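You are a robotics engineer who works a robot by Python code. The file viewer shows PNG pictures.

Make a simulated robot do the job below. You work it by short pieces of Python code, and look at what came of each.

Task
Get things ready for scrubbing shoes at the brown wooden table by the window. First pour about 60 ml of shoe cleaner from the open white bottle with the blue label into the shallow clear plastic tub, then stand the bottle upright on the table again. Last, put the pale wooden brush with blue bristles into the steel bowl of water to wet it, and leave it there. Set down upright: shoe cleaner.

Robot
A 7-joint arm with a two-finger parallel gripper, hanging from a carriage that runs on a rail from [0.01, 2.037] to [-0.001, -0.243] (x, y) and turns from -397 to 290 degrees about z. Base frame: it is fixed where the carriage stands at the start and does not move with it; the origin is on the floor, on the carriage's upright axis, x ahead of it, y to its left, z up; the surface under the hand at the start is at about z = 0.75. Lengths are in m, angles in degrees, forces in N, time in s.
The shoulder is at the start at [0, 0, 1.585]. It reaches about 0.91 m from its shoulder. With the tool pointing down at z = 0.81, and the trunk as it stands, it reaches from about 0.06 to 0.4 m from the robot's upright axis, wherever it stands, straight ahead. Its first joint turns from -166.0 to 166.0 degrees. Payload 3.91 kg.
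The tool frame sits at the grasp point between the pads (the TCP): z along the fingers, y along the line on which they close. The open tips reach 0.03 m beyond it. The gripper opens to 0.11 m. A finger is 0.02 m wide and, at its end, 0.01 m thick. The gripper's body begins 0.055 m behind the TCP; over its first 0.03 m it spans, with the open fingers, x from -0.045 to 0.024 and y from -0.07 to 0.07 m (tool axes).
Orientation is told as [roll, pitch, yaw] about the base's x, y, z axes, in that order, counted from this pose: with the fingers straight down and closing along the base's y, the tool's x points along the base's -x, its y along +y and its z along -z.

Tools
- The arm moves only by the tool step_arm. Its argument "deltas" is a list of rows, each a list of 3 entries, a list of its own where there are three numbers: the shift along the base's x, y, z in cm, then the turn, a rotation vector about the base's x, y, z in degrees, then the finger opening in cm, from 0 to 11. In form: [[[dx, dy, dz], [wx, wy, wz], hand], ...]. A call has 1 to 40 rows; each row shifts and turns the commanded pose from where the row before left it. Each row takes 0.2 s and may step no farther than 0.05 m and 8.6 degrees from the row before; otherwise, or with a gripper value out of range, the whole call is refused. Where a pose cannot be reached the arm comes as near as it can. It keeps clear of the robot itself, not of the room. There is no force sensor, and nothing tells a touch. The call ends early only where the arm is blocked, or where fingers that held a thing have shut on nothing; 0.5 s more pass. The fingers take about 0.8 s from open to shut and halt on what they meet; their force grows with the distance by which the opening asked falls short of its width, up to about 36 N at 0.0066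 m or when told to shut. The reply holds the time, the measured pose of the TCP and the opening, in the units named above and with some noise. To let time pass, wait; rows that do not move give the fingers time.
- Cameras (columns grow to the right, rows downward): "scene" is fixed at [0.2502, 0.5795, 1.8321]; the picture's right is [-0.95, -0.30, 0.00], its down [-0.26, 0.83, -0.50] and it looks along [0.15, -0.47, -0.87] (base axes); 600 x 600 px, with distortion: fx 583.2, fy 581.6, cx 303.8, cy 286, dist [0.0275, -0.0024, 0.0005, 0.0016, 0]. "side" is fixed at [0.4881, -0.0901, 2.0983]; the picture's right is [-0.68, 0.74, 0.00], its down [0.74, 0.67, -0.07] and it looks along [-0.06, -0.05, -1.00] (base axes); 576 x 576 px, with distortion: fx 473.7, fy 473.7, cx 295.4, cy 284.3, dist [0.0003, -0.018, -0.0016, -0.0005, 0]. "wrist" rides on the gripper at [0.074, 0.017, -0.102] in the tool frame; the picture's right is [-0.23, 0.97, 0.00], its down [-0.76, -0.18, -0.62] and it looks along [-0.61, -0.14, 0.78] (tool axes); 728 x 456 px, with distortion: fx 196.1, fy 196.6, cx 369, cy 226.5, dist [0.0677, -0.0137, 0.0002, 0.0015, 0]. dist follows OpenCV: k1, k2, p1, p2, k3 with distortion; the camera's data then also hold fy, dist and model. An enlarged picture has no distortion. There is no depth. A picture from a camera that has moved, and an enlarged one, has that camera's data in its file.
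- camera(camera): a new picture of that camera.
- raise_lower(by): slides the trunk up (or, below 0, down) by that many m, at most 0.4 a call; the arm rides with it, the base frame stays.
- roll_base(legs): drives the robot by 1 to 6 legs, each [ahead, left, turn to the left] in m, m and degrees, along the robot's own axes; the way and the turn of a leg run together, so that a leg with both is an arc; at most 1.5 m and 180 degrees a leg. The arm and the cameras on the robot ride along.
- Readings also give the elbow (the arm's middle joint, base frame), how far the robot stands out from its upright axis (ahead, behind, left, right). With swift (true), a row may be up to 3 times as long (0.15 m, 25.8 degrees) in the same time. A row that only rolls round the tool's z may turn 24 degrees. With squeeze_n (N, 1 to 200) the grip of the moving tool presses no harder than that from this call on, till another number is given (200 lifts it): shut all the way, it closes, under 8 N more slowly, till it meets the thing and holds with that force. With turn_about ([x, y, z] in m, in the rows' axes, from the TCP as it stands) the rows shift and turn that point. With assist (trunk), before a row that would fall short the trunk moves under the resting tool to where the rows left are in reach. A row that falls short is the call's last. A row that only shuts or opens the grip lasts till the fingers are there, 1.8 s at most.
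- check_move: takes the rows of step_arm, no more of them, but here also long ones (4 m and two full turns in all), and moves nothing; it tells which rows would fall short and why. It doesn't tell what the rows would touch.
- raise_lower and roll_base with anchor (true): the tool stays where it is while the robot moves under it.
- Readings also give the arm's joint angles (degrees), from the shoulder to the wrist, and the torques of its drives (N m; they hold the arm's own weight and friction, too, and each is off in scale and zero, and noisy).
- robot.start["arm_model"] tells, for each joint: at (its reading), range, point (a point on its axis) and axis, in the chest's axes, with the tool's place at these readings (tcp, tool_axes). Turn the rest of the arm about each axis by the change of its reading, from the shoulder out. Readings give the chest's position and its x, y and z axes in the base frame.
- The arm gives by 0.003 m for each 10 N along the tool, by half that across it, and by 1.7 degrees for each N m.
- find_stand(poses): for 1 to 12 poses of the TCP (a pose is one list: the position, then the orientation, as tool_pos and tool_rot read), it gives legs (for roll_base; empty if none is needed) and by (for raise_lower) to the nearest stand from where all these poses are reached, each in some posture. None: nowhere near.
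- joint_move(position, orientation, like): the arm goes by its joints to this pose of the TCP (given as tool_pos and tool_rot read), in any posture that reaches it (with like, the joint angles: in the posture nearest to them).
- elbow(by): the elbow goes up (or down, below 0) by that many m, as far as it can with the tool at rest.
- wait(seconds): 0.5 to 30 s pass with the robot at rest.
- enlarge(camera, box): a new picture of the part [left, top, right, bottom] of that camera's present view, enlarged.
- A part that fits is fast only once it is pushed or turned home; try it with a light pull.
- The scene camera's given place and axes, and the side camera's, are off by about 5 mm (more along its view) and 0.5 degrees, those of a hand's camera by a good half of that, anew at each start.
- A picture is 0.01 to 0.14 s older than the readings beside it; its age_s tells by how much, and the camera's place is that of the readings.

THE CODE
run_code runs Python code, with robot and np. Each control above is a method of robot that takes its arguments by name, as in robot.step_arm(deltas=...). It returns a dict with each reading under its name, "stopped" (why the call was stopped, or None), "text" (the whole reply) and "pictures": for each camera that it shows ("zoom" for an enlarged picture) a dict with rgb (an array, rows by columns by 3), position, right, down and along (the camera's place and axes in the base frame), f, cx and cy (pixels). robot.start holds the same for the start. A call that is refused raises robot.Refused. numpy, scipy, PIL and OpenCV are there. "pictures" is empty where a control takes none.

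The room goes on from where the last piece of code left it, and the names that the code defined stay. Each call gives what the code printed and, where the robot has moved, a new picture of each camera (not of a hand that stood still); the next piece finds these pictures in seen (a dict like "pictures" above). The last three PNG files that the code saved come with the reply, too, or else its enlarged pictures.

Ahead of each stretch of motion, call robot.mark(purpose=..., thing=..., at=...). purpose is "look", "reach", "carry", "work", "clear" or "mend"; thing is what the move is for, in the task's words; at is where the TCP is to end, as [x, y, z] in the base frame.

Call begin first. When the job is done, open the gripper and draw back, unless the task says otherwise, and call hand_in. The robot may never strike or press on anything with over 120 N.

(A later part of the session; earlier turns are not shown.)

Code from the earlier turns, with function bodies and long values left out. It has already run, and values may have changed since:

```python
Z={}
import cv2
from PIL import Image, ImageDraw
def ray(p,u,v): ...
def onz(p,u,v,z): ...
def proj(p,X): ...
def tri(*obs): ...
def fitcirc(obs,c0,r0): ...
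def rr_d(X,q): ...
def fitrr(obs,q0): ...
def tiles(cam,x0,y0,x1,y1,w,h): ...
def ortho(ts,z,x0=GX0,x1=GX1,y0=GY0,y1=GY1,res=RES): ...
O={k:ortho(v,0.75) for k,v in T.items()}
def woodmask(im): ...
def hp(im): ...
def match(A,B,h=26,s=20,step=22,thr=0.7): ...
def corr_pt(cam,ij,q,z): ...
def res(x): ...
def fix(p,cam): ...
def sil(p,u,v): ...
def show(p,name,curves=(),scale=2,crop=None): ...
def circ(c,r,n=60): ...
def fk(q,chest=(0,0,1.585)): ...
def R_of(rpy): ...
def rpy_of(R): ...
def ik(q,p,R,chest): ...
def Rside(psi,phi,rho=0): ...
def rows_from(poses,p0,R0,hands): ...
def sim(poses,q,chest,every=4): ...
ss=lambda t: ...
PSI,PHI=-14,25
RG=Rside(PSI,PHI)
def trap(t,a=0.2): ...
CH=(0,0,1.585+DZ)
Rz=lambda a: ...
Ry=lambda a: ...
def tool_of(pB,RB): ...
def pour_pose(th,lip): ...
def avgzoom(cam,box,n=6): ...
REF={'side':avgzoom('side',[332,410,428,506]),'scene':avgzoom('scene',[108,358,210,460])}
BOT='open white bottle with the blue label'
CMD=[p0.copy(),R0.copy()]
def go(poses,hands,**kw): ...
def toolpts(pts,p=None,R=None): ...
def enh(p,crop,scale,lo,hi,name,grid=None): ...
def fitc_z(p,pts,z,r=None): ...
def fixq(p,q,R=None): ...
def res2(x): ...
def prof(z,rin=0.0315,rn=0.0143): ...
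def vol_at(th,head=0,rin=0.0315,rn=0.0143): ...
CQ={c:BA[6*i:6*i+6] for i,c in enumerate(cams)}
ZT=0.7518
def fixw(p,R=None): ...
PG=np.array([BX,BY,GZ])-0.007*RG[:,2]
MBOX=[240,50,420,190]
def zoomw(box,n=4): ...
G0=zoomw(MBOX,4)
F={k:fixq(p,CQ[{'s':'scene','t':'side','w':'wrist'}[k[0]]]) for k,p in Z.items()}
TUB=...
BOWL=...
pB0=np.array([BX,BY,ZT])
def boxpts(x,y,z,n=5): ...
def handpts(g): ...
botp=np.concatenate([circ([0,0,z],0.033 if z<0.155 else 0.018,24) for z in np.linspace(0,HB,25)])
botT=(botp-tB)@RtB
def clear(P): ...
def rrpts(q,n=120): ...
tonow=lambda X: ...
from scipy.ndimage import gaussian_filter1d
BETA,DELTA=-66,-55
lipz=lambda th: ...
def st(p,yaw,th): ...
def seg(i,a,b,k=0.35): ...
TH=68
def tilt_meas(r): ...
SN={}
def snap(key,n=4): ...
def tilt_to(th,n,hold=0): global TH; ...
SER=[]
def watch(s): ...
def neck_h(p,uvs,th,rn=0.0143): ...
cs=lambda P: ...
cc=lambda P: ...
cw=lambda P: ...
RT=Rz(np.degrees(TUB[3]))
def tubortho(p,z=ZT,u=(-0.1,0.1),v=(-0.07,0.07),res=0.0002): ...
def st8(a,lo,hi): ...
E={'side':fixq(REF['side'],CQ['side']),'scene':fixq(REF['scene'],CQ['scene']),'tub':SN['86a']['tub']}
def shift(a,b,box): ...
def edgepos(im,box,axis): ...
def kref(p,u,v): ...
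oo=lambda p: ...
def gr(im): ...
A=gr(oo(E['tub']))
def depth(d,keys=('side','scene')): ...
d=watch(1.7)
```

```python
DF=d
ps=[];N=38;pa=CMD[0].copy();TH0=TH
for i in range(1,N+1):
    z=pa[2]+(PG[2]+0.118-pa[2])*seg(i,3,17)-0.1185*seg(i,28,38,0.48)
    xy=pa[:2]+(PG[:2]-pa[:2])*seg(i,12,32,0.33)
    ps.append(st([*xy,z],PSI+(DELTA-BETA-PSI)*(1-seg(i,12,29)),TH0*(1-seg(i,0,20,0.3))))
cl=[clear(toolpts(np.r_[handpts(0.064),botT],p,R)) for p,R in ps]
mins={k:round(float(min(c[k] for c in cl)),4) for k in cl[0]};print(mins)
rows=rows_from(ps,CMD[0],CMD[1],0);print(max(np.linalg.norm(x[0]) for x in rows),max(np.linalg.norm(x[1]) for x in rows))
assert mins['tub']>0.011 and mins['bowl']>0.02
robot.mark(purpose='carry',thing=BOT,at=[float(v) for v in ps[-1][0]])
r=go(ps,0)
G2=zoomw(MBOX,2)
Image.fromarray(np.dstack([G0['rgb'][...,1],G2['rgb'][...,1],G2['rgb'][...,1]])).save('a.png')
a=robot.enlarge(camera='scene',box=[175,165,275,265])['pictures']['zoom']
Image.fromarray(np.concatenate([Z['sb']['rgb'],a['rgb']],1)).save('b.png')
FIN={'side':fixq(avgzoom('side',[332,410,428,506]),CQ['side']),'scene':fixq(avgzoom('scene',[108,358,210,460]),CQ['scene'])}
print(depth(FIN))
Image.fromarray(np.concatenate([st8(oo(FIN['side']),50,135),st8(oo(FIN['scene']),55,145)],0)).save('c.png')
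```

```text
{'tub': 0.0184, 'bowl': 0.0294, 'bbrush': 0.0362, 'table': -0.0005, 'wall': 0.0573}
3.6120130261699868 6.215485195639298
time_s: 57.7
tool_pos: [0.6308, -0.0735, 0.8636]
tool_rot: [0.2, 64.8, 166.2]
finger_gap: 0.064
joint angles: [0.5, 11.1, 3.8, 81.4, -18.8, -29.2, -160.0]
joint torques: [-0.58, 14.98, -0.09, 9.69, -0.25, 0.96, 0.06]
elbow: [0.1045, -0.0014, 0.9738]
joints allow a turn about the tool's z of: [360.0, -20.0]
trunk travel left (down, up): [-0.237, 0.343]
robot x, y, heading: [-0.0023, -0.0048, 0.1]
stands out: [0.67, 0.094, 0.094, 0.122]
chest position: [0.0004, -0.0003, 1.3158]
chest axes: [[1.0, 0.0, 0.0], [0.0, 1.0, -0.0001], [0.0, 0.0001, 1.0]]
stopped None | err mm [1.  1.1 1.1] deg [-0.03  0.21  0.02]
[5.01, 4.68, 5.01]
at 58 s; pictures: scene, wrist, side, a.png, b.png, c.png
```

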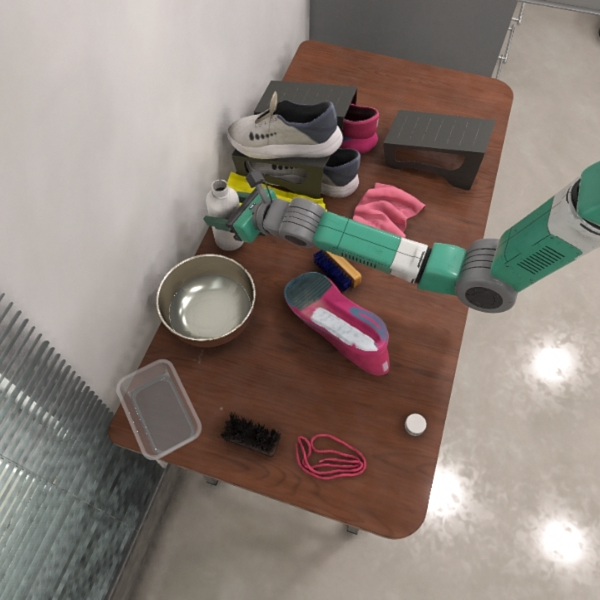

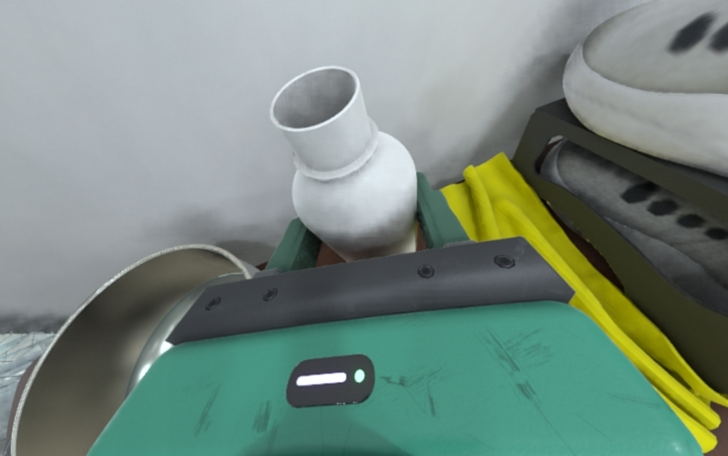

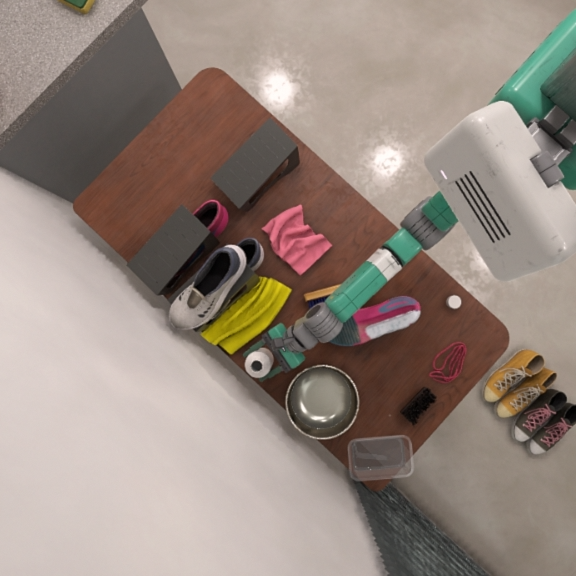

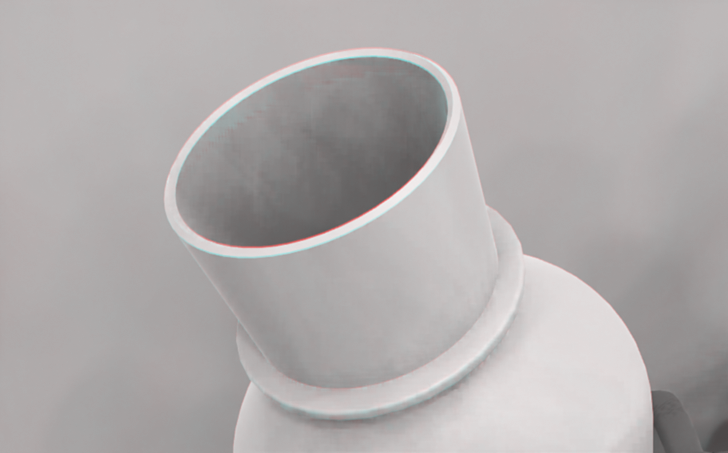

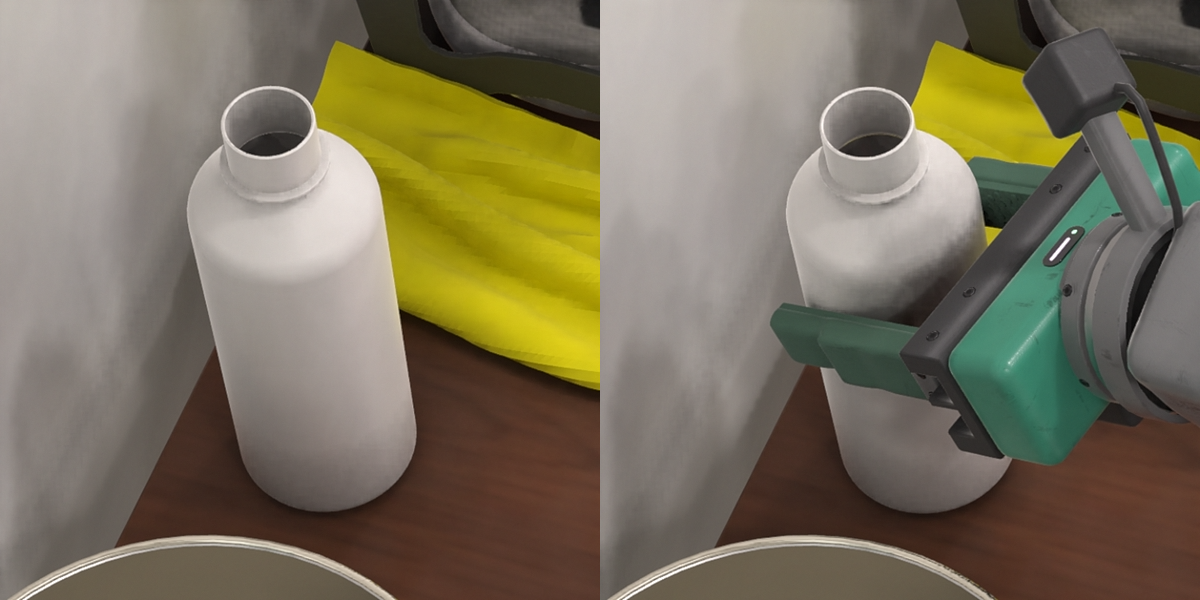

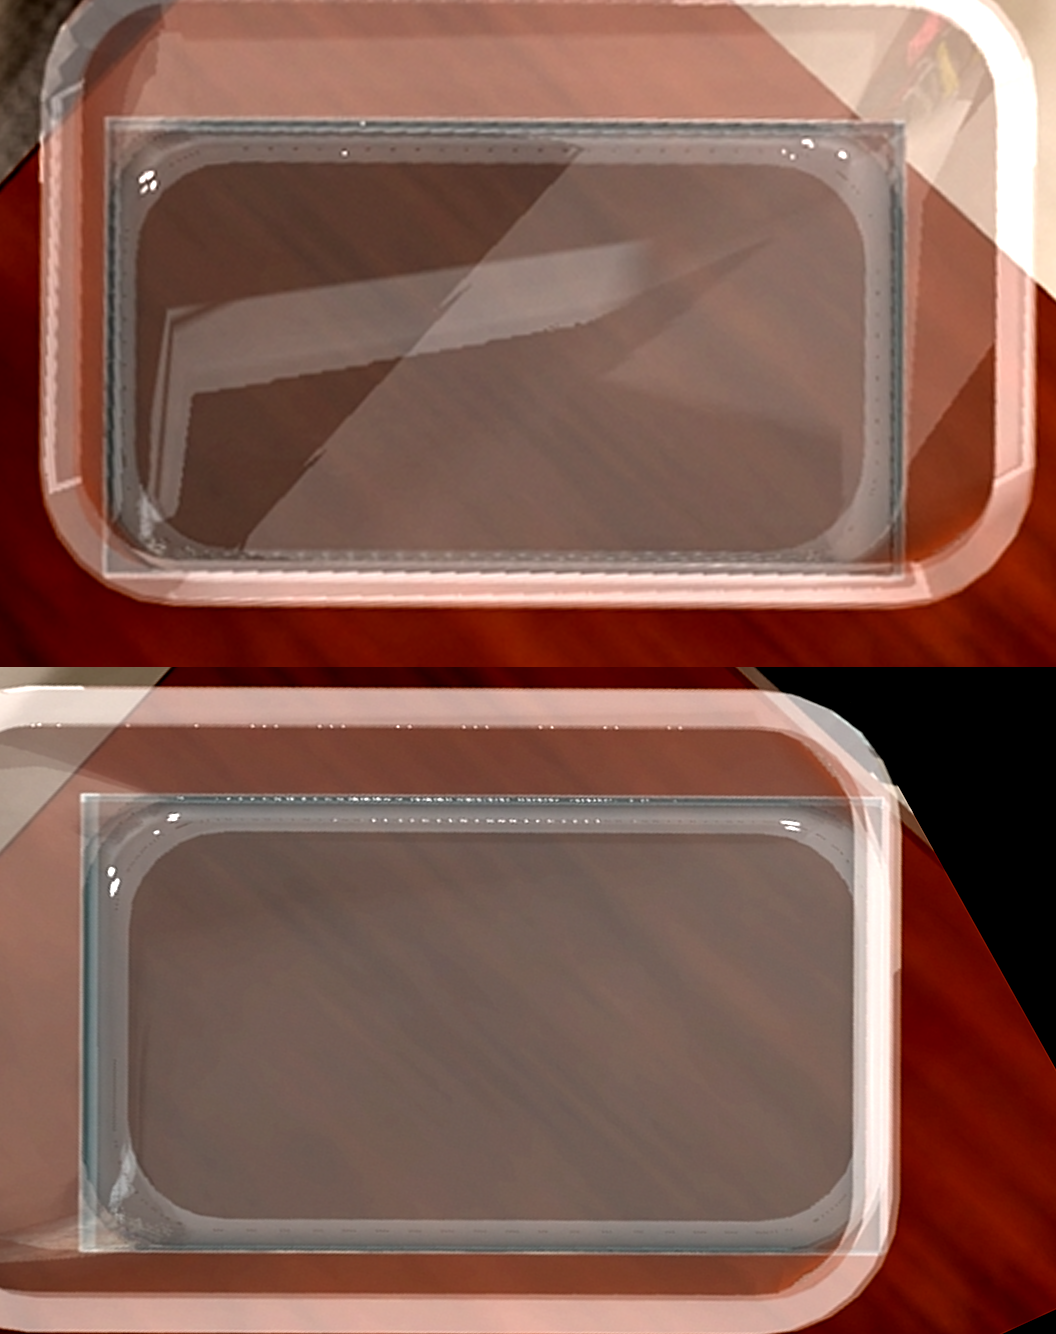

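```python
cs4=[tri((F['tbr'],*a),(F['sbr'],*b)) for a,b in (((147,265),(251,137)),((157,307),(212,161)),((375,204),(455,329)),((386,243),(414,355)),((178,351),(168,211)),((390,293),(350,400)))]
for c in cs4: print(c)
zt=np.mean([c[0][2] for c in cs4[:4]])
P=np.array([onz(F['tbr'],*a,zt-0.003) for a in ((145,264),(156,309),(377,201),(389,244),(178,353),(392,294))])
ax=(P[2]+P[3]-P[0]-P[1]);Lb=np.linalg.norm(ax)/2;ax/=2*Lb;nb=np.cross(ax,[0,0,1.]);print('axis az',np.degrees(np.arctan2(ax[1],ax[0])),'len',Lb,'n',nb,(P-P[0])@nb,zt)
Wb=((P[4]+P[5]-P[0]-P[2])/2)@nb;BC=(P[0]+P[2])/2+nb*Wb/2;print(BC,Wb)
shoe=[(244,470),(262,415),(300,385),(370,360),(430,355),(500,350),(574,330)]
for z in (0.79,0.82): print([np.round([(onz(F['tbr'],*a,z)-BC)@ax,(onz(F['tbr'],*a,z)-BC)@nb],3).tolist() for a in shoe])
print('sole corner',tri((F['tbr'],421,368),(F['sbr'],283,388)),tri((F['tbr'],371,365),(F['sbr'],256,349)))
```

```text
(array([ 0.4217, -0.1095,  0.7867]), [0.0002, 0.0002])
(array([ 0.4323, -0.0933,  0.7894]), [0.0009, 0.0009])
(array([ 0.3306, -0.0509,  0.7913]), [0.0001, 0.0001])
(array([ 0.341 , -0.0352,  0.7935]), [0.0001, 0.0001])
(array([ 0.4413, -0.0723,  0.7833]), [0.0001, 0.0001])
(array([ 0.357 , -0.0176,  0.7833]), [0.0014, 0.0014])
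axis az 147.78054733725602 len 0.11111022980275079 n [ 0.5332  0.846  -0.    ] [0.     0.0213 0.0004 0.0209 0.0434 0.0434] 0.7902385103585625
[ 0.3869 -0.0624  0.7872] 0.04325963029254538
[[-0.037, 0.081], [-0.022, 0.059], [-0.002, 0.051], [0.032, 0.048], [0.059, 0.053], [0.091, 0.059], [0.126, 0.06]]
[[-0.038, 0.08], [-0.024, 0.058], [-0.004, 0.05], [0.029, 0.048], [0.056, 0.053], [0.086, 0.059], [0.121, 0.059]]
sole corner (array([0.3759, 0.0119, 0.8301]), [0.0001, 0.0001]) (array([ 0.3895, -0.0047,  0.8217]), [0.0004, 0.0004])
at 58 s; pictures: none, as the robot has not moved
```

```python
BRU='pale wooden brush with blue bristles'
YAWB=np.degrees(np.arctan2(ax[1],ax[0]));RBR=R_of([0,0,YAWB])
PB=np.array([*(BC-0.002*nb-0.003*ax)[:2],0.789])
a=CMD[0].copy();b=a-0.075*RG[:,2]
ps1=[(a,RG)]+[(a+(b-a)*trap(i/5,0.4),RG) for i in range(1,6)]
c=PB+[0,0,0.055];n=12
ps2=[]
for i in range(1,n+1):
    t=trap(i/n,0.25);p=b+(c-b)*t;p[2]=b[2]+(c[2]-b[2])*t**1.5
    ps2.append((p,Rside(PSI+(YAWB-180-PSI)*t,PHI+(90-PHI)*t)))
print(np.abs(ps2[-1][1]-RBR).max())
PW=np.array([BOWL[0]-0.002,BOWL[1],0.797])
allp=ps1+ps2+[(PB,RBR),(PB+[0,0,0.06],RBR),(PB+[0.04,0.03,0.11],RBR),(PW+[0,0,0.1],RBR),(PW,RBR)]
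sim(allp,r['joint angles'],CH,2)
ck=robot.check_move(deltas=rows_from(allp,CMD[0],CMD[1],9))['text'];print(ck)
if ck.startswith('every row'):
    robot.mark(purpose='clear',thing=BOT,at=[float(v) for v in b])
    r=go(ps1,9)
    if r['stopped'] is None:
        robot.mark(purpose='reach',thing=BRU,at=[float(v) for v in PB])
        r=go(ps2,[9,9,9,8.6,8.2,7.8,7.4,7.0,6.6,6.2,5.8,5.8])
        W5=zoomw([230,80,510,280],3)
        gp=toolpts(np.r_[boxpts((-.01,.01),(.029,.042),(.03,.03),4),boxpts((-.01,.01),(-.029,-.042),(.03,.03),4),boxpts((-.01,.01),(-.042,-.042),(-.03,-.03),4)],PB,RBR)
        show(W5,'a.png',[P,gp],2)
```

```text
1.1102230246251565e-16
0 [   1.   11.    4.   81.  -19.  -29. -160.] 0.0 tcp [ 0.63  -0.075  0.862] elb [ 0.1  -0.    0.97] wr [ 0.45 -0.03  0.95]
2 [   0.    7.    4.   88.  -19.  -32. -160.] 0.0 tcp [ 0.608 -0.069  0.873] elb [ 0.08 -0.    0.97] wr [ 0.43 -0.02  0.96]
4 [  -1.    1.    3.   98.  -18.  -36. -160.] 0.0 tcp [ 0.569 -0.06   0.892] elb [ 0.04 -0.    0.96] wr [ 0.39 -0.01  0.98]
6 [  -1.   -0.    3.  100.  -18.  -39. -160.] 0.0 tcp [ 0.561 -0.058  0.894] elb [ 0.04 -0.    0.96] wr [ 0.38 -0.01  0.98]
8 [  -1.   -1.    3.  105.  -16.  -53. -161.] 0.0 tcp [ 0.535 -0.059  0.891] elb [ 0.03 -0.    0.96] wr [ 0.38 -0.01  1.01]
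10 [  -1.   -0.    3.  110.  -13.  -72. -161.] 0.0 tcp [ 0.496 -0.061  0.882] elb [ 0.04 -0.    0.96] wr [ 0.37 -0.01  1.04]
12 [   0.    1.    4.  111.   -9.  -88. -160.] 0.0 tcp [ 0.457 -0.063  0.87 ] elb [ 0.05 -0.    0.96] wr [ 0.38 -0.03  1.06]
14 [   2.    3.    5.  110.   -4. -102. -159.] 0.0 tcp [ 0.418 -0.064  0.856] elb [ 0.05 -0.01  0.96] wr [ 0.38 -0.05  1.06]
16 [   3.    3.    7.  108.   -1. -110. -158.] 0.0 tcp [ 0.392 -0.066  0.845] elb [ 0.06 -0.01  0.96] wr [ 0.39 -0.06  1.05]
18 [   3.    2.    7.  100.   -0. -102. -158.] 0.0 tcp [ 0.388 -0.066  0.789] elb [ 0.05 -0.01  0.96] wr [ 0.39 -0.07  0.99]
20 [   0.   12.    5.  107.   -1. -115. -154.] 0.0206 tcp [ 0.428 -0.036  0.899] elb [ 0.11 -0.    0.97] wr [ 0.43 -0.04  1.1 ]
22 [ -11.   44.   -1.   38.    1.  -82. -137.] 0.0 tcp [0.599 0.115 0.797] elb [0.27 0.05 1.08] wr [0.6  0.12 1.  ]
every row is in reach
time_s: 59.7
tool_pos: [0.562, -0.058, 0.8933]
tool_rot: [0.2, 64.8, 166.3]
finger_gap: 0.0904
joint angles: [-0.4, -0.1, 2.4, 99.8, -18.2, -36.8, -160.2]
joint torques: [0.22, 12.14, 0.36, 9.51, -0.19, 0.89, 0.03]
elbow: [0.0366, -0.0022, 0.9584]
joints allow a turn about the tool's z of: [330.0, -10.0]
trunk travel left (down, up): [-0.237, 0.343]
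robot x, y, heading: [-0.0023, -0.0048, 0.1]
stands out: [0.606, 0.094, 0.094, 0.12]
chest position: [0.0004, -0.0002, 1.3157]
chest axes: [[1.0, 0.0, 0.0], [0.0, 1.0, 0.0], [0.0, 0.0, 1.0]]
stopped None | err mm [-1.8  0.2 -0.9] deg [-0.03  0.21  0.12]
time_s: 62.5
tool_pos: [0.3874, -0.0656, 0.8438]
tool_rot: [0.0, -0.1, 147.8]
finger_gap: 0.0576
joint angles: [3.5, 3.3, 6.4, 107.4, -0.4, -110.8, -157.8]
joint torques: [0.07, 11.59, 0.32, 7.84, -0.02, -0.16, 0.02]
elbow: [0.0565, -0.0079, 0.9637]
joints allow a turn about the tool's z of: [330.0, -10.0]
trunk travel left (down, up): [-0.237, 0.343]
robot x, y, heading: [-0.0023, -0.0048, 0.1]
stands out: [0.466, 0.094, 0.094, 0.144]
chest position: [0.0006, -0.0002, 1.3157]
chest axes: [[1.0, 0.0, 0.0002], [0.0, 1.0, 0.0], [-0.0002, 0.0, 1.0]]
stopped None | err mm [-0.9  0.1 -0.2] deg [0.05 0.08 0.02]
at 63 s; pictures: scene, wrist, side, a.png
```

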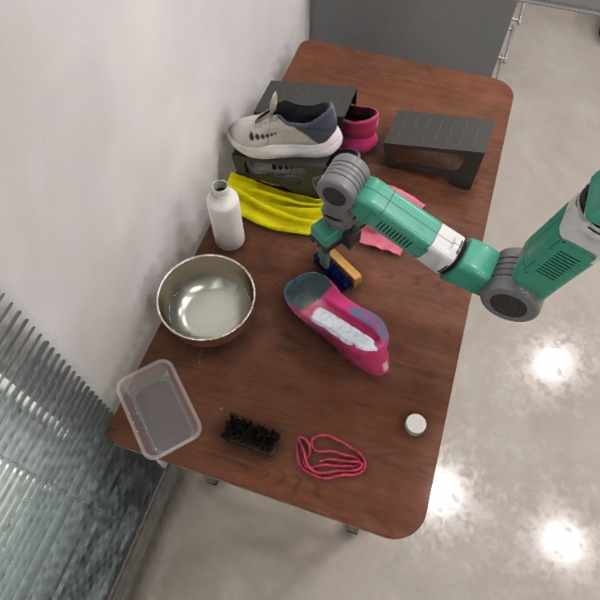

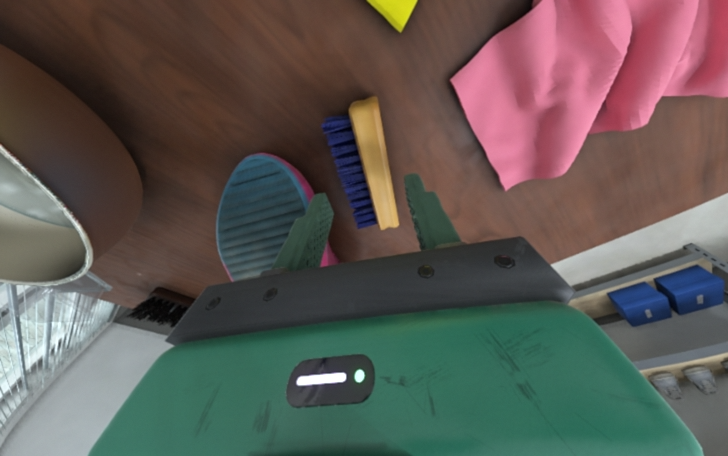

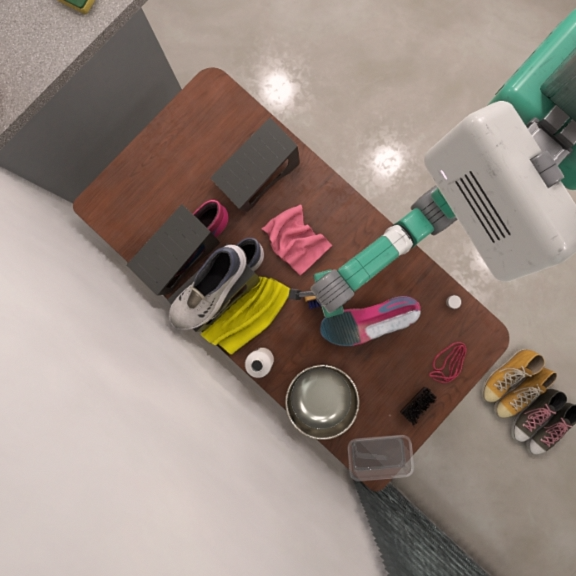

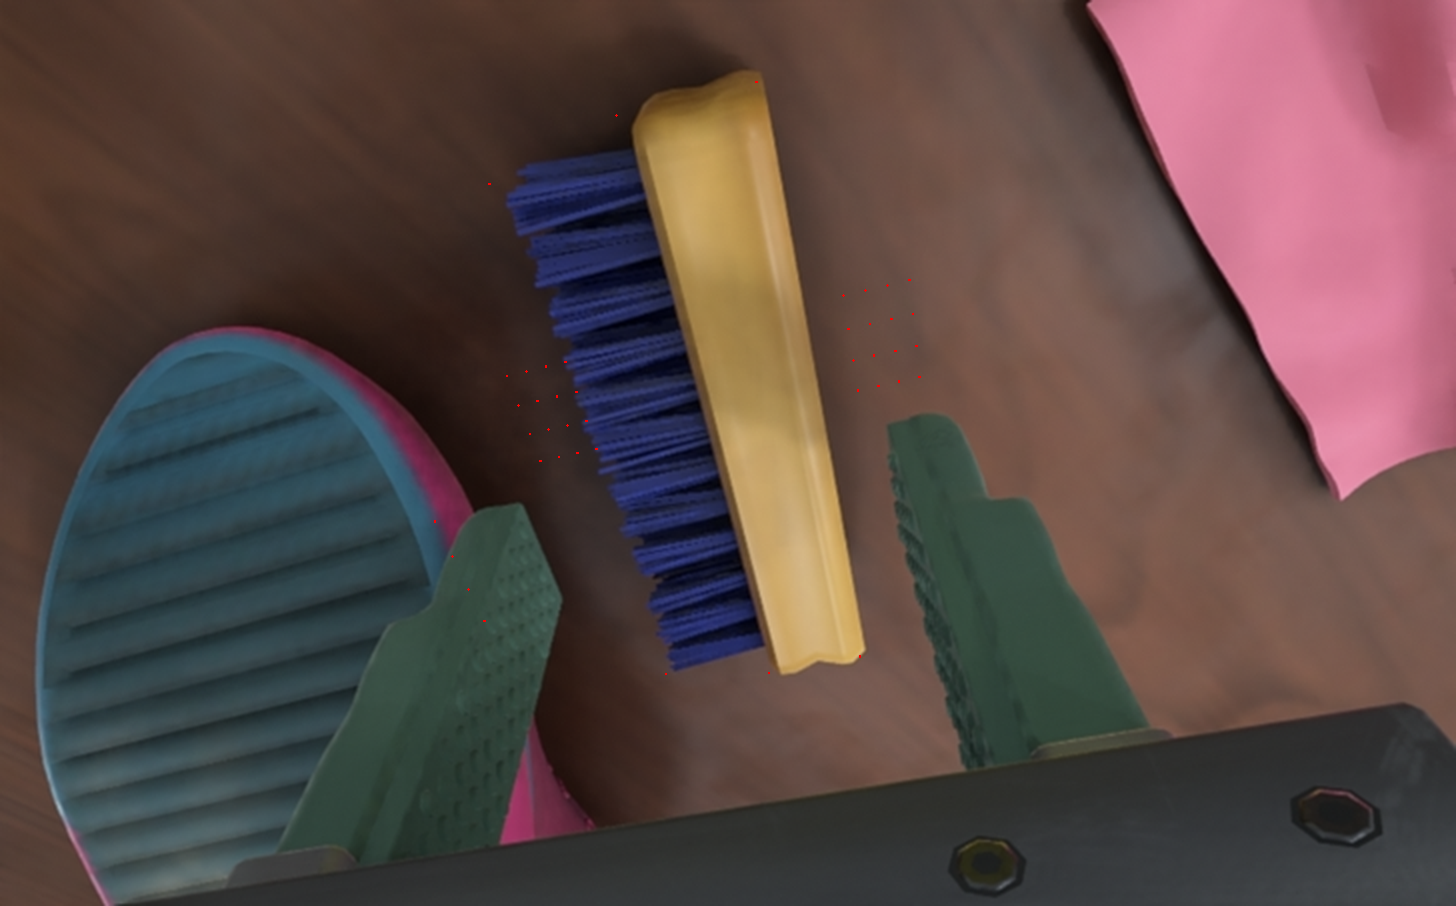

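```python
PB=PB-0.0007*nb
a=CMD[0].copy()
robot.mark(purpose='reach',thing=BRU,at=[float(v) for v in PB])
r=go([(a+(PB-a)*trap(i/5,0.4),RBR) for i in range(1,6)]+[(PB,RBR)],[5.8]*5+[0],squeeze_n=12)
W6=zoomw([230,0,510,280],2);Image.fromarray(W6['rgb']).save('a.png')
Image.fromarray(robot.enlarge(camera='scene',box=[275,205,395,325])['pictures']['zoom']['rgb']).save('b.png')
```

```text
time_s: 65.3
tool_pos: [0.388, -0.0644, 0.7896]
tool_rot: [0.0, -0.1, 147.9]
finger_gap: 0.0438
joint angles: [3.4, 1.7, 6.2, 100.1, -0.2, -101.9, -157.5]
joint torques: [-0.18, 11.15, 0.12, 8.22, -0.05, -0.05, 0.05]
elbow: [0.0481, -0.0071, 0.9638]
joints allow a turn about the tool's z of: [330.0, -10.0]
trunk travel left (down, up): [-0.237, 0.343]
robot x, y, heading: [-0.0023, -0.0048, 0.1]
stands out: [0.465, 0.094, 0.094, 0.143]
chest position: [0.0004, -0.0002, 1.3157]
chest axes: [[1.0, 0.0, 0.0], [0.0, 1.0, 0.0], [0.0, 0.0, 1.0]]
stopped None | err mm [0.1 1.9 0.6] deg [0.05 0.08 0.12]
at 65 s; pictures: scene, wrist, side, a.png, b.png
```

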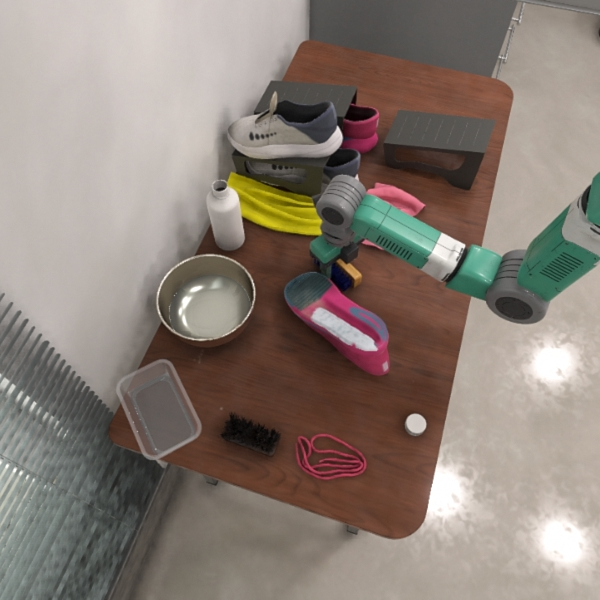

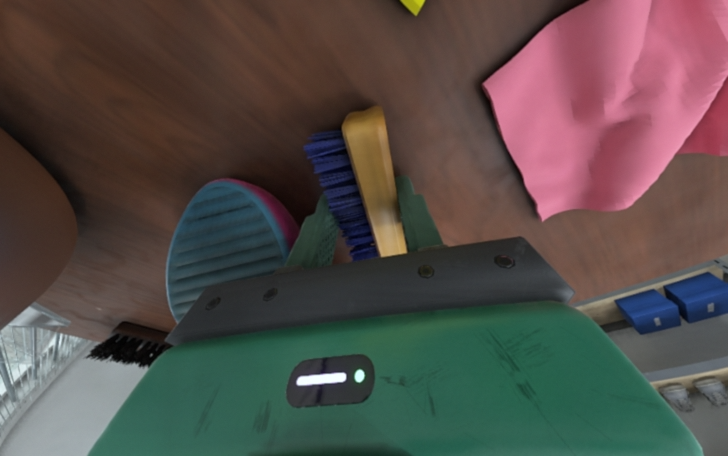

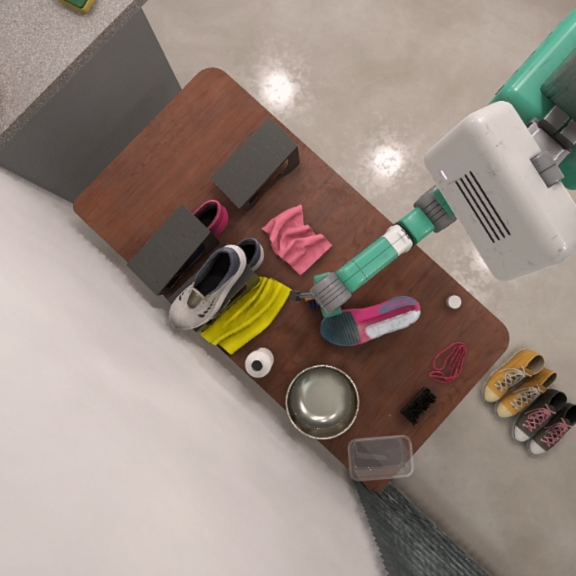

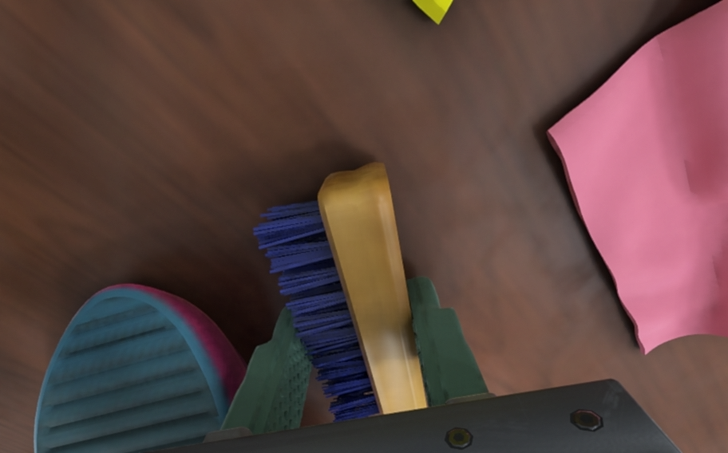

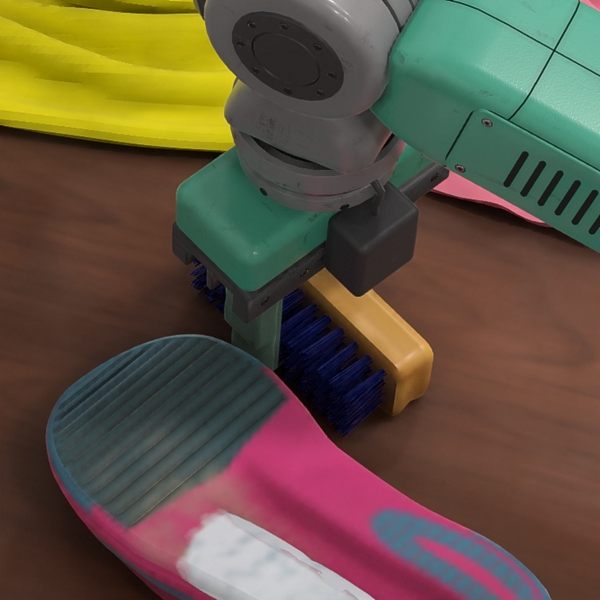

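```python
PW=np.array([*(BOWL[:2]-0.003*ax[:2]),0.7965])
N=25;ps=[]
for i in range(1,N+1):
    z=PB[2]+0.108*seg(i,0,8,0.45)+(PW[2]-PB[2]-0.108)*(lambda t:1-(1-t)**3*(1+3*t))(np.clip((i-14)/11,0,1))
    p=np.array([PB[0]+(PW[0]-PB[0])*seg(i,2,16,0.35),PB[1]+(PW[1]-PB[1])*seg(i,4,16,0.35),z])
    lean=7*(seg(i,1,7,0.45)-seg(i,8,16,0.45))
    ps.append((p,Ry(-lean)@RBR))
bru=boxpts((-.059,.053),(-.022,.022),(-.001,.037),7)
shoeP=np.array([onz(F['tbr'],*a,z) for a,z in (((244,470),.805),((262,415),.81),((300,385),.82),((370,360),.825),((430,355),.835),((500,350),.845),((574,330),.86),((260,530),.81),((320,560),.82),((400,570),.83),((330,470),.825),((400,470),.835),((470,470),.84))])
rimP=circ(BOWL[:3],0.094,120);botW=botp+pB0
from scipy.spatial.distance import cdist
cl=np.array([[cdist(X,o).min() for o in (shoeP,rimP,botW)]+[0.728-X[:,0].max()] for X in [toolpts(np.r_[handpts(0.044),bru],p,R) for p,R in ps]]);print(cl.min(0),cl[:,0].round(3))
sim(ps,r['joint angles'],CH,2)
ck=robot.check_move(deltas=rows_from(ps,CMD[0],CMD[1],0))['text'];print(ck)
if ck.startswith('every row') and (cl.min(0)>[0.009,0.018,0.03,0.02]).all():
    robot.mark(purpose='carry',thing=BRU,at=[float(v) for v in PW])
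    r=go(ps,0)
    W7=zoomw([230,0,510,280],2);Image.fromarray(W7['rgb']).save('a.png')
    Image.fromarray(robot.enlarge(camera='scene',box=[146,240,266,360])['pictures']['zoom']['rgb']).save('b.png')
```

```text
[0.0143 0.0163 0.0623 0.0357] [0.015 0.017 0.014 0.015 0.014 0.017 0.029 0.03  0.028 0.034 0.044 0.066 0.087 0.103 0.112 0.113 0.112 0.112 0.112 0.105 0.1   0.096 0.095 0.094 0.094]
0 [   4.    2.    6.  100.   -0. -102. -158.] 0.0 tcp [ 0.388 -0.066  0.792] elb [ 0.05 -0.01  0.96] wr [ 0.39 -0.07  1.  ]
2 [   4.    2.    6.  105.    0. -105. -158.] 0.0 tcp [ 0.39  -0.066  0.82 ] elb [ 0.05 -0.01  0.96] wr [ 0.38 -0.07  1.02]
4 [   3.    5.    6.  110.    0. -109. -157.] 0.0 tcp [ 0.41  -0.064  0.866] elb [ 0.07 -0.01  0.96] wr [ 0.39 -0.06  1.07]
6 [   1.   11.    5.  107.   -0. -110. -154.] 0.0 tcp [ 0.448 -0.042  0.894] elb [ 0.1  -0.01  0.97] wr [ 0.42 -0.04  1.1 ]
8 [  -2.   18.    2.   97.   -1. -108. -148.] 0.0 tcp [0.496 0.001 0.897] elb [0.14 0.   0.99] wr [0.47 0.   1.1 ]
10 [  -6.   26.    1.   84.   -1. -106. -143.] 0.0 tcp [0.543 0.047 0.897] elb [0.19 0.02 1.01] wr [0.53 0.05 1.1 ]
12 [  -9.   36.    0.   69.   -0. -103. -139.] 0.0 tcp [0.582 0.089 0.897] elb [0.24 0.04 1.05] wr [0.57 0.09 1.1 ]
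14 [ -11.   42.    0.   58.   -0. -100. -137.] 0.0 tcp [0.601 0.111 0.893] elb [0.26 0.05 1.07] wr [0.6  0.11 1.1 ]
16 [ -11.   42.    0.   53.   -0.  -95. -137.] 0.0 tcp [0.603 0.114 0.867] elb [0.26 0.05 1.08] wr [0.6  0.11 1.07]
18 [ -11.   43.    0.   46.   -0.  -89. -137.] 0.0 tcp [0.603 0.114 0.835] elb [0.27 0.05 1.08] wr [0.6  0.11 1.04]
20 [ -11.   44.    0.   40.   -0.  -84. -137.] 0.0 tcp [0.603 0.114 0.811] elb [0.27 0.05 1.09] wr [0.6  0.11 1.02]
22 [ -11.   45.    0.   36.   -0.  -82. -137.] 0.0 tcp [0.603 0.114 0.799] elb [0.27 0.05 1.09] wr [0.6  0.11 1.  ]
24 [ -11.   46.    0.   35.   -0.  -81. -137.] 0.0 tcp [0.603 0.114 0.796] elb [0.28 0.05 1.09] wr [0.6  0.11 1.  ]
every row is in reach
at 65 s; pictures: scene, wrist, side
```

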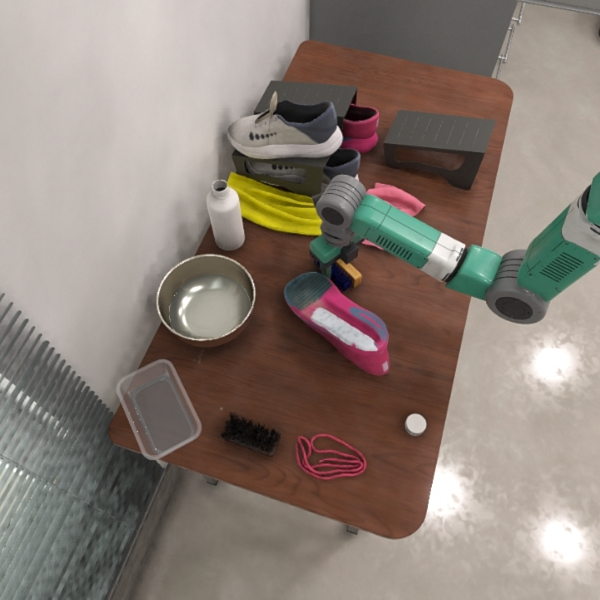

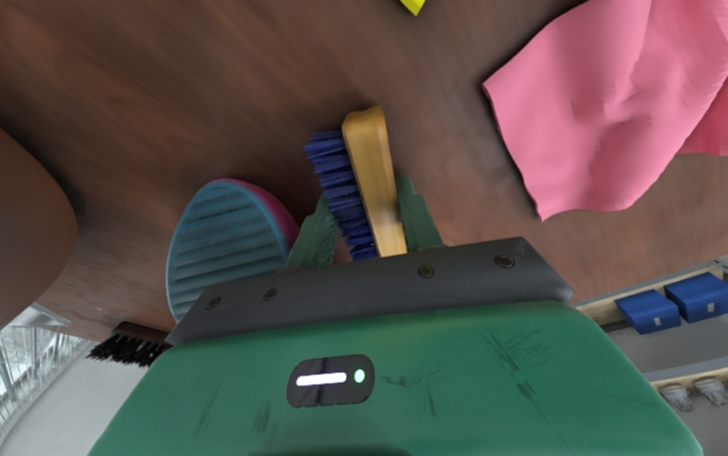

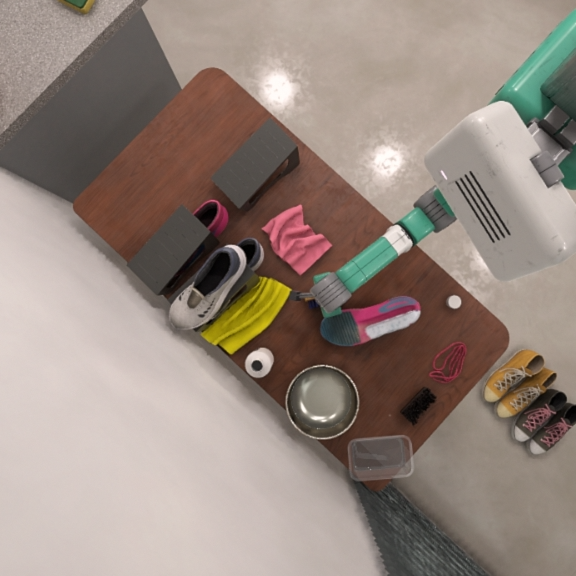

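```python
ps=[];HH=0.115
for i in range(1,N+1):
    z=PB[2]+HH*seg(i,0,8,0.45)+(PW[2]-PB[2]-HH)*(lambda t:1-(1-t)**3*(1+3*t))(np.clip((i-14)/11,0,1))
    p=np.array([PB[0]+(PW[0]-PB[0])*seg(i,2,16,0.35),PB[1]+(PW[1]-PB[1])*seg(i,4,16,0.35),z])
    ps.append((p,Ry(-7*(seg(i,1,7,0.45)-seg(i,8,16,0.45)))@RBR))
cl=np.array([[cdist(X,o).min() for o in (shoeP,rimP,botW)]+[0.728-X[:,0].max()] for X in [toolpts(np.r_[handpts(0.044),bru],p,R) for p,R in ps]]);print(cl.min(0))
ck=robot.check_move(deltas=rows_from(ps,CMD[0],CMD[1],0))['text'];print(ck)
if ck.startswith('every row') and (cl.min(0)>[0.009,0.018,0.03,0.02]).all():
    robot.mark(purpose='carry',thing=BRU,at=[float(v) for v in PW])
    r=go(ps,0)
    W7=zoomw([230,0,510,280],2);Image.fromarray(W7['rgb']).save('a.png')
    Image.fromarray(robot.enlarge(camera='scene',box=[146,240,266,360])['pictures']['zoom']['rgb']).save('b.png')
```

```text
[0.0138 0.0232 0.0623 0.0357]
every row is in reach
time_s: 70.7
tool_pos: [0.6049, 0.1166, 0.7982]
tool_rot: [0.1, -0.3, 147.6]
finger_gap: 0.0438
joint angles: [-10.9, 46.1, 0.5, 34.8, -0.2, -81.2, -137.0]
joint torques: [1.15, 21.17, 0.27, 6.86, -0.38, 0.35, -0.02]
elbow: [0.2783, 0.0505, 1.0958]
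joints allow a turn about the tool's z of: [320.0, -40.0]
trunk travel left (down, up): [-0.237, 0.343]
robot x, y, heading: [-0.0023, -0.0048, 0.1]
stands out: [0.682, 0.094, 0.176, 0.11]
chest position: [0.0004, 0.0002, 1.3153]
chest axes: [[1.0, 0.0001, 0.0], [-0.0001, 1.0, 0.0004], [0.0, -0.0004, 1.0]]
stopped None | err mm [1.4 2.8 1.7] deg [ 0.08  0.31 -0.18]
at 71 s; pictures: scene, wrist, side, a.png, b.png
```

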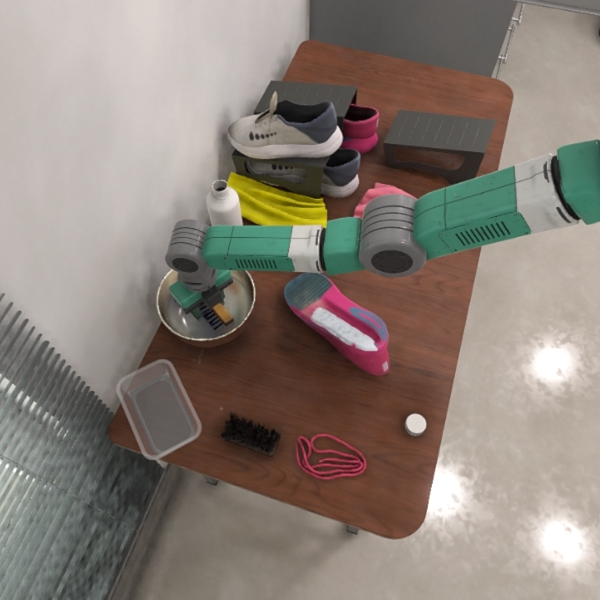

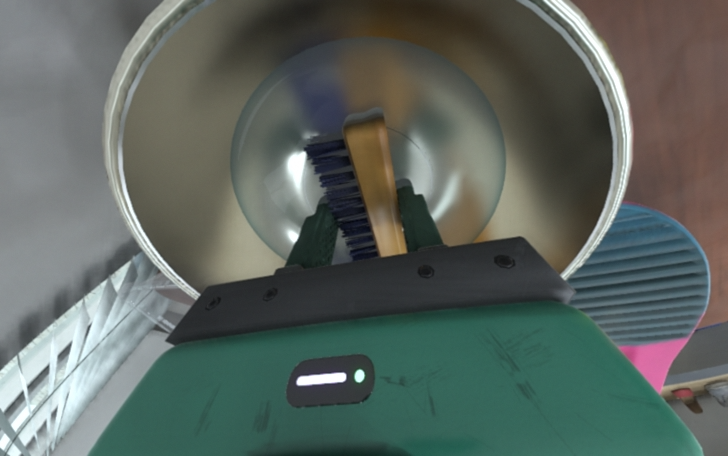

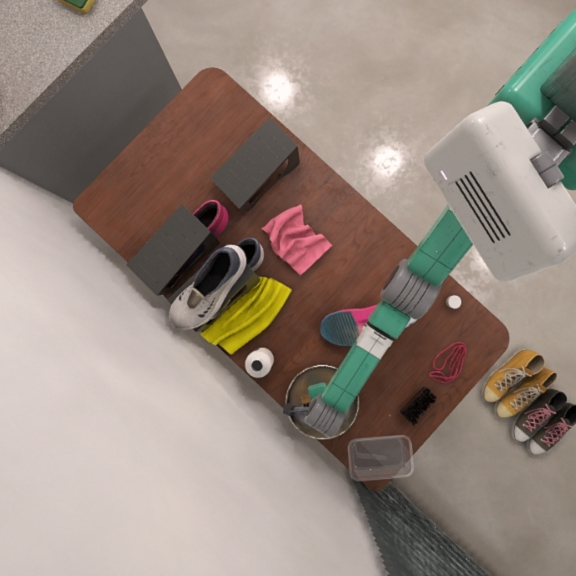

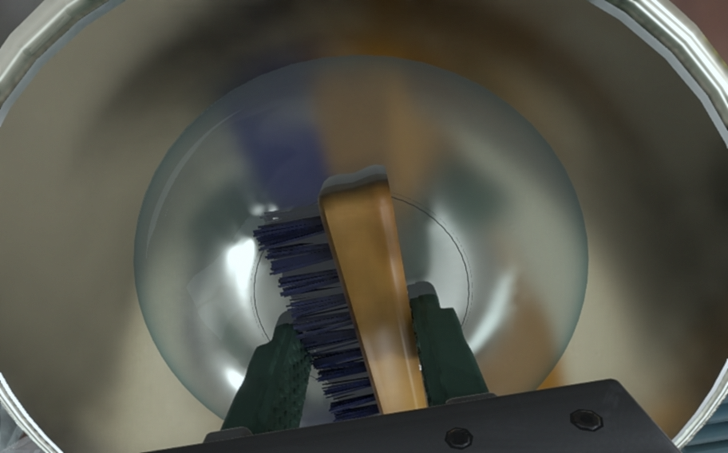

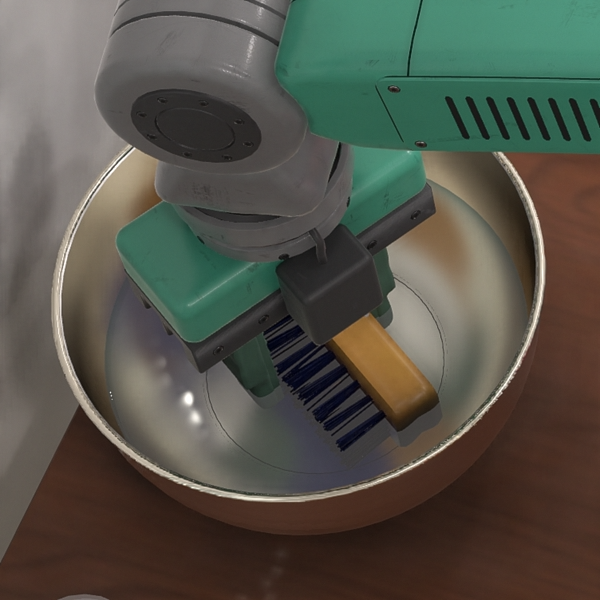

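```python
a=CMD[0].copy();e=a+[-0.07,-0.01,0.16]
ps=[(a,RBR)]+[(np.array([*(a[:2]+(e-a)[:2]*seg(i,5,12,0.45)),a[2]+0.16*seg(i,0,12,0.4)]),RBR) for i in range(1,13)]
ck=robot.check_move(deltas=rows_from(ps,CMD[0],CMD[1],7.5))['text'];print(ck)
if ck.startswith('every row'):
    robot.mark(purpose='clear',thing=BRU,at=[float(v) for v in e])
    r=go(ps,7.5)
    robot.wait(seconds=1.5)
    Image.fromarray(zoomw([220,0,520,260],2)['rgb']).save('a.png')
    Image.fromarray(robot.enlarge(camera='scene',box=[146,240,266,360])['pictures']['zoom']['rgb']).save('b.png')
    T2=tiles('scene',105,35,495,540,200,200)
    Image.fromarray(np.concatenate([O['scene'],ortho(T2,0.75)],0)).save('c.png')
```

```text
every row is in reach
time_s: 74.0
tool_pos: [0.5328, 0.1045, 0.9555]
tool_rot: [-0.1, -0.2, 147.7]
finger_gap: 0.075
joint angles: [-36.9, 37.4, 38.8, 85.9, -24.4, -114.6, -153.9]
joint torques: [0.2, 19.75, -3.76, 7.05, -0.11, 0.0, 0.11]
elbow: [0.2062, 0.1263, 1.0494]
joints allow a turn about the tool's z of: [350.0, -20.0]
trunk travel left (down, up): [-0.237, 0.343]
robot x, y, heading: [-0.0023, -0.0048, 0.1]
stands out: [0.61, 0.1, 0.193, 0.11]
chest position: [-0.0005, 0.0002, 1.3134]
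chest axes: [[1.0, 0.0, 0.0], [0.0, 1.0, 0.0001], [0.0, -0.0001, 1.0]]
stopped None | err mm [-0.7  0.7 -1. ] deg [ 0.19  0.12 -0.08]
at 75 s; pictures: scene, wrist, side, a.png, b.png, c.png
```

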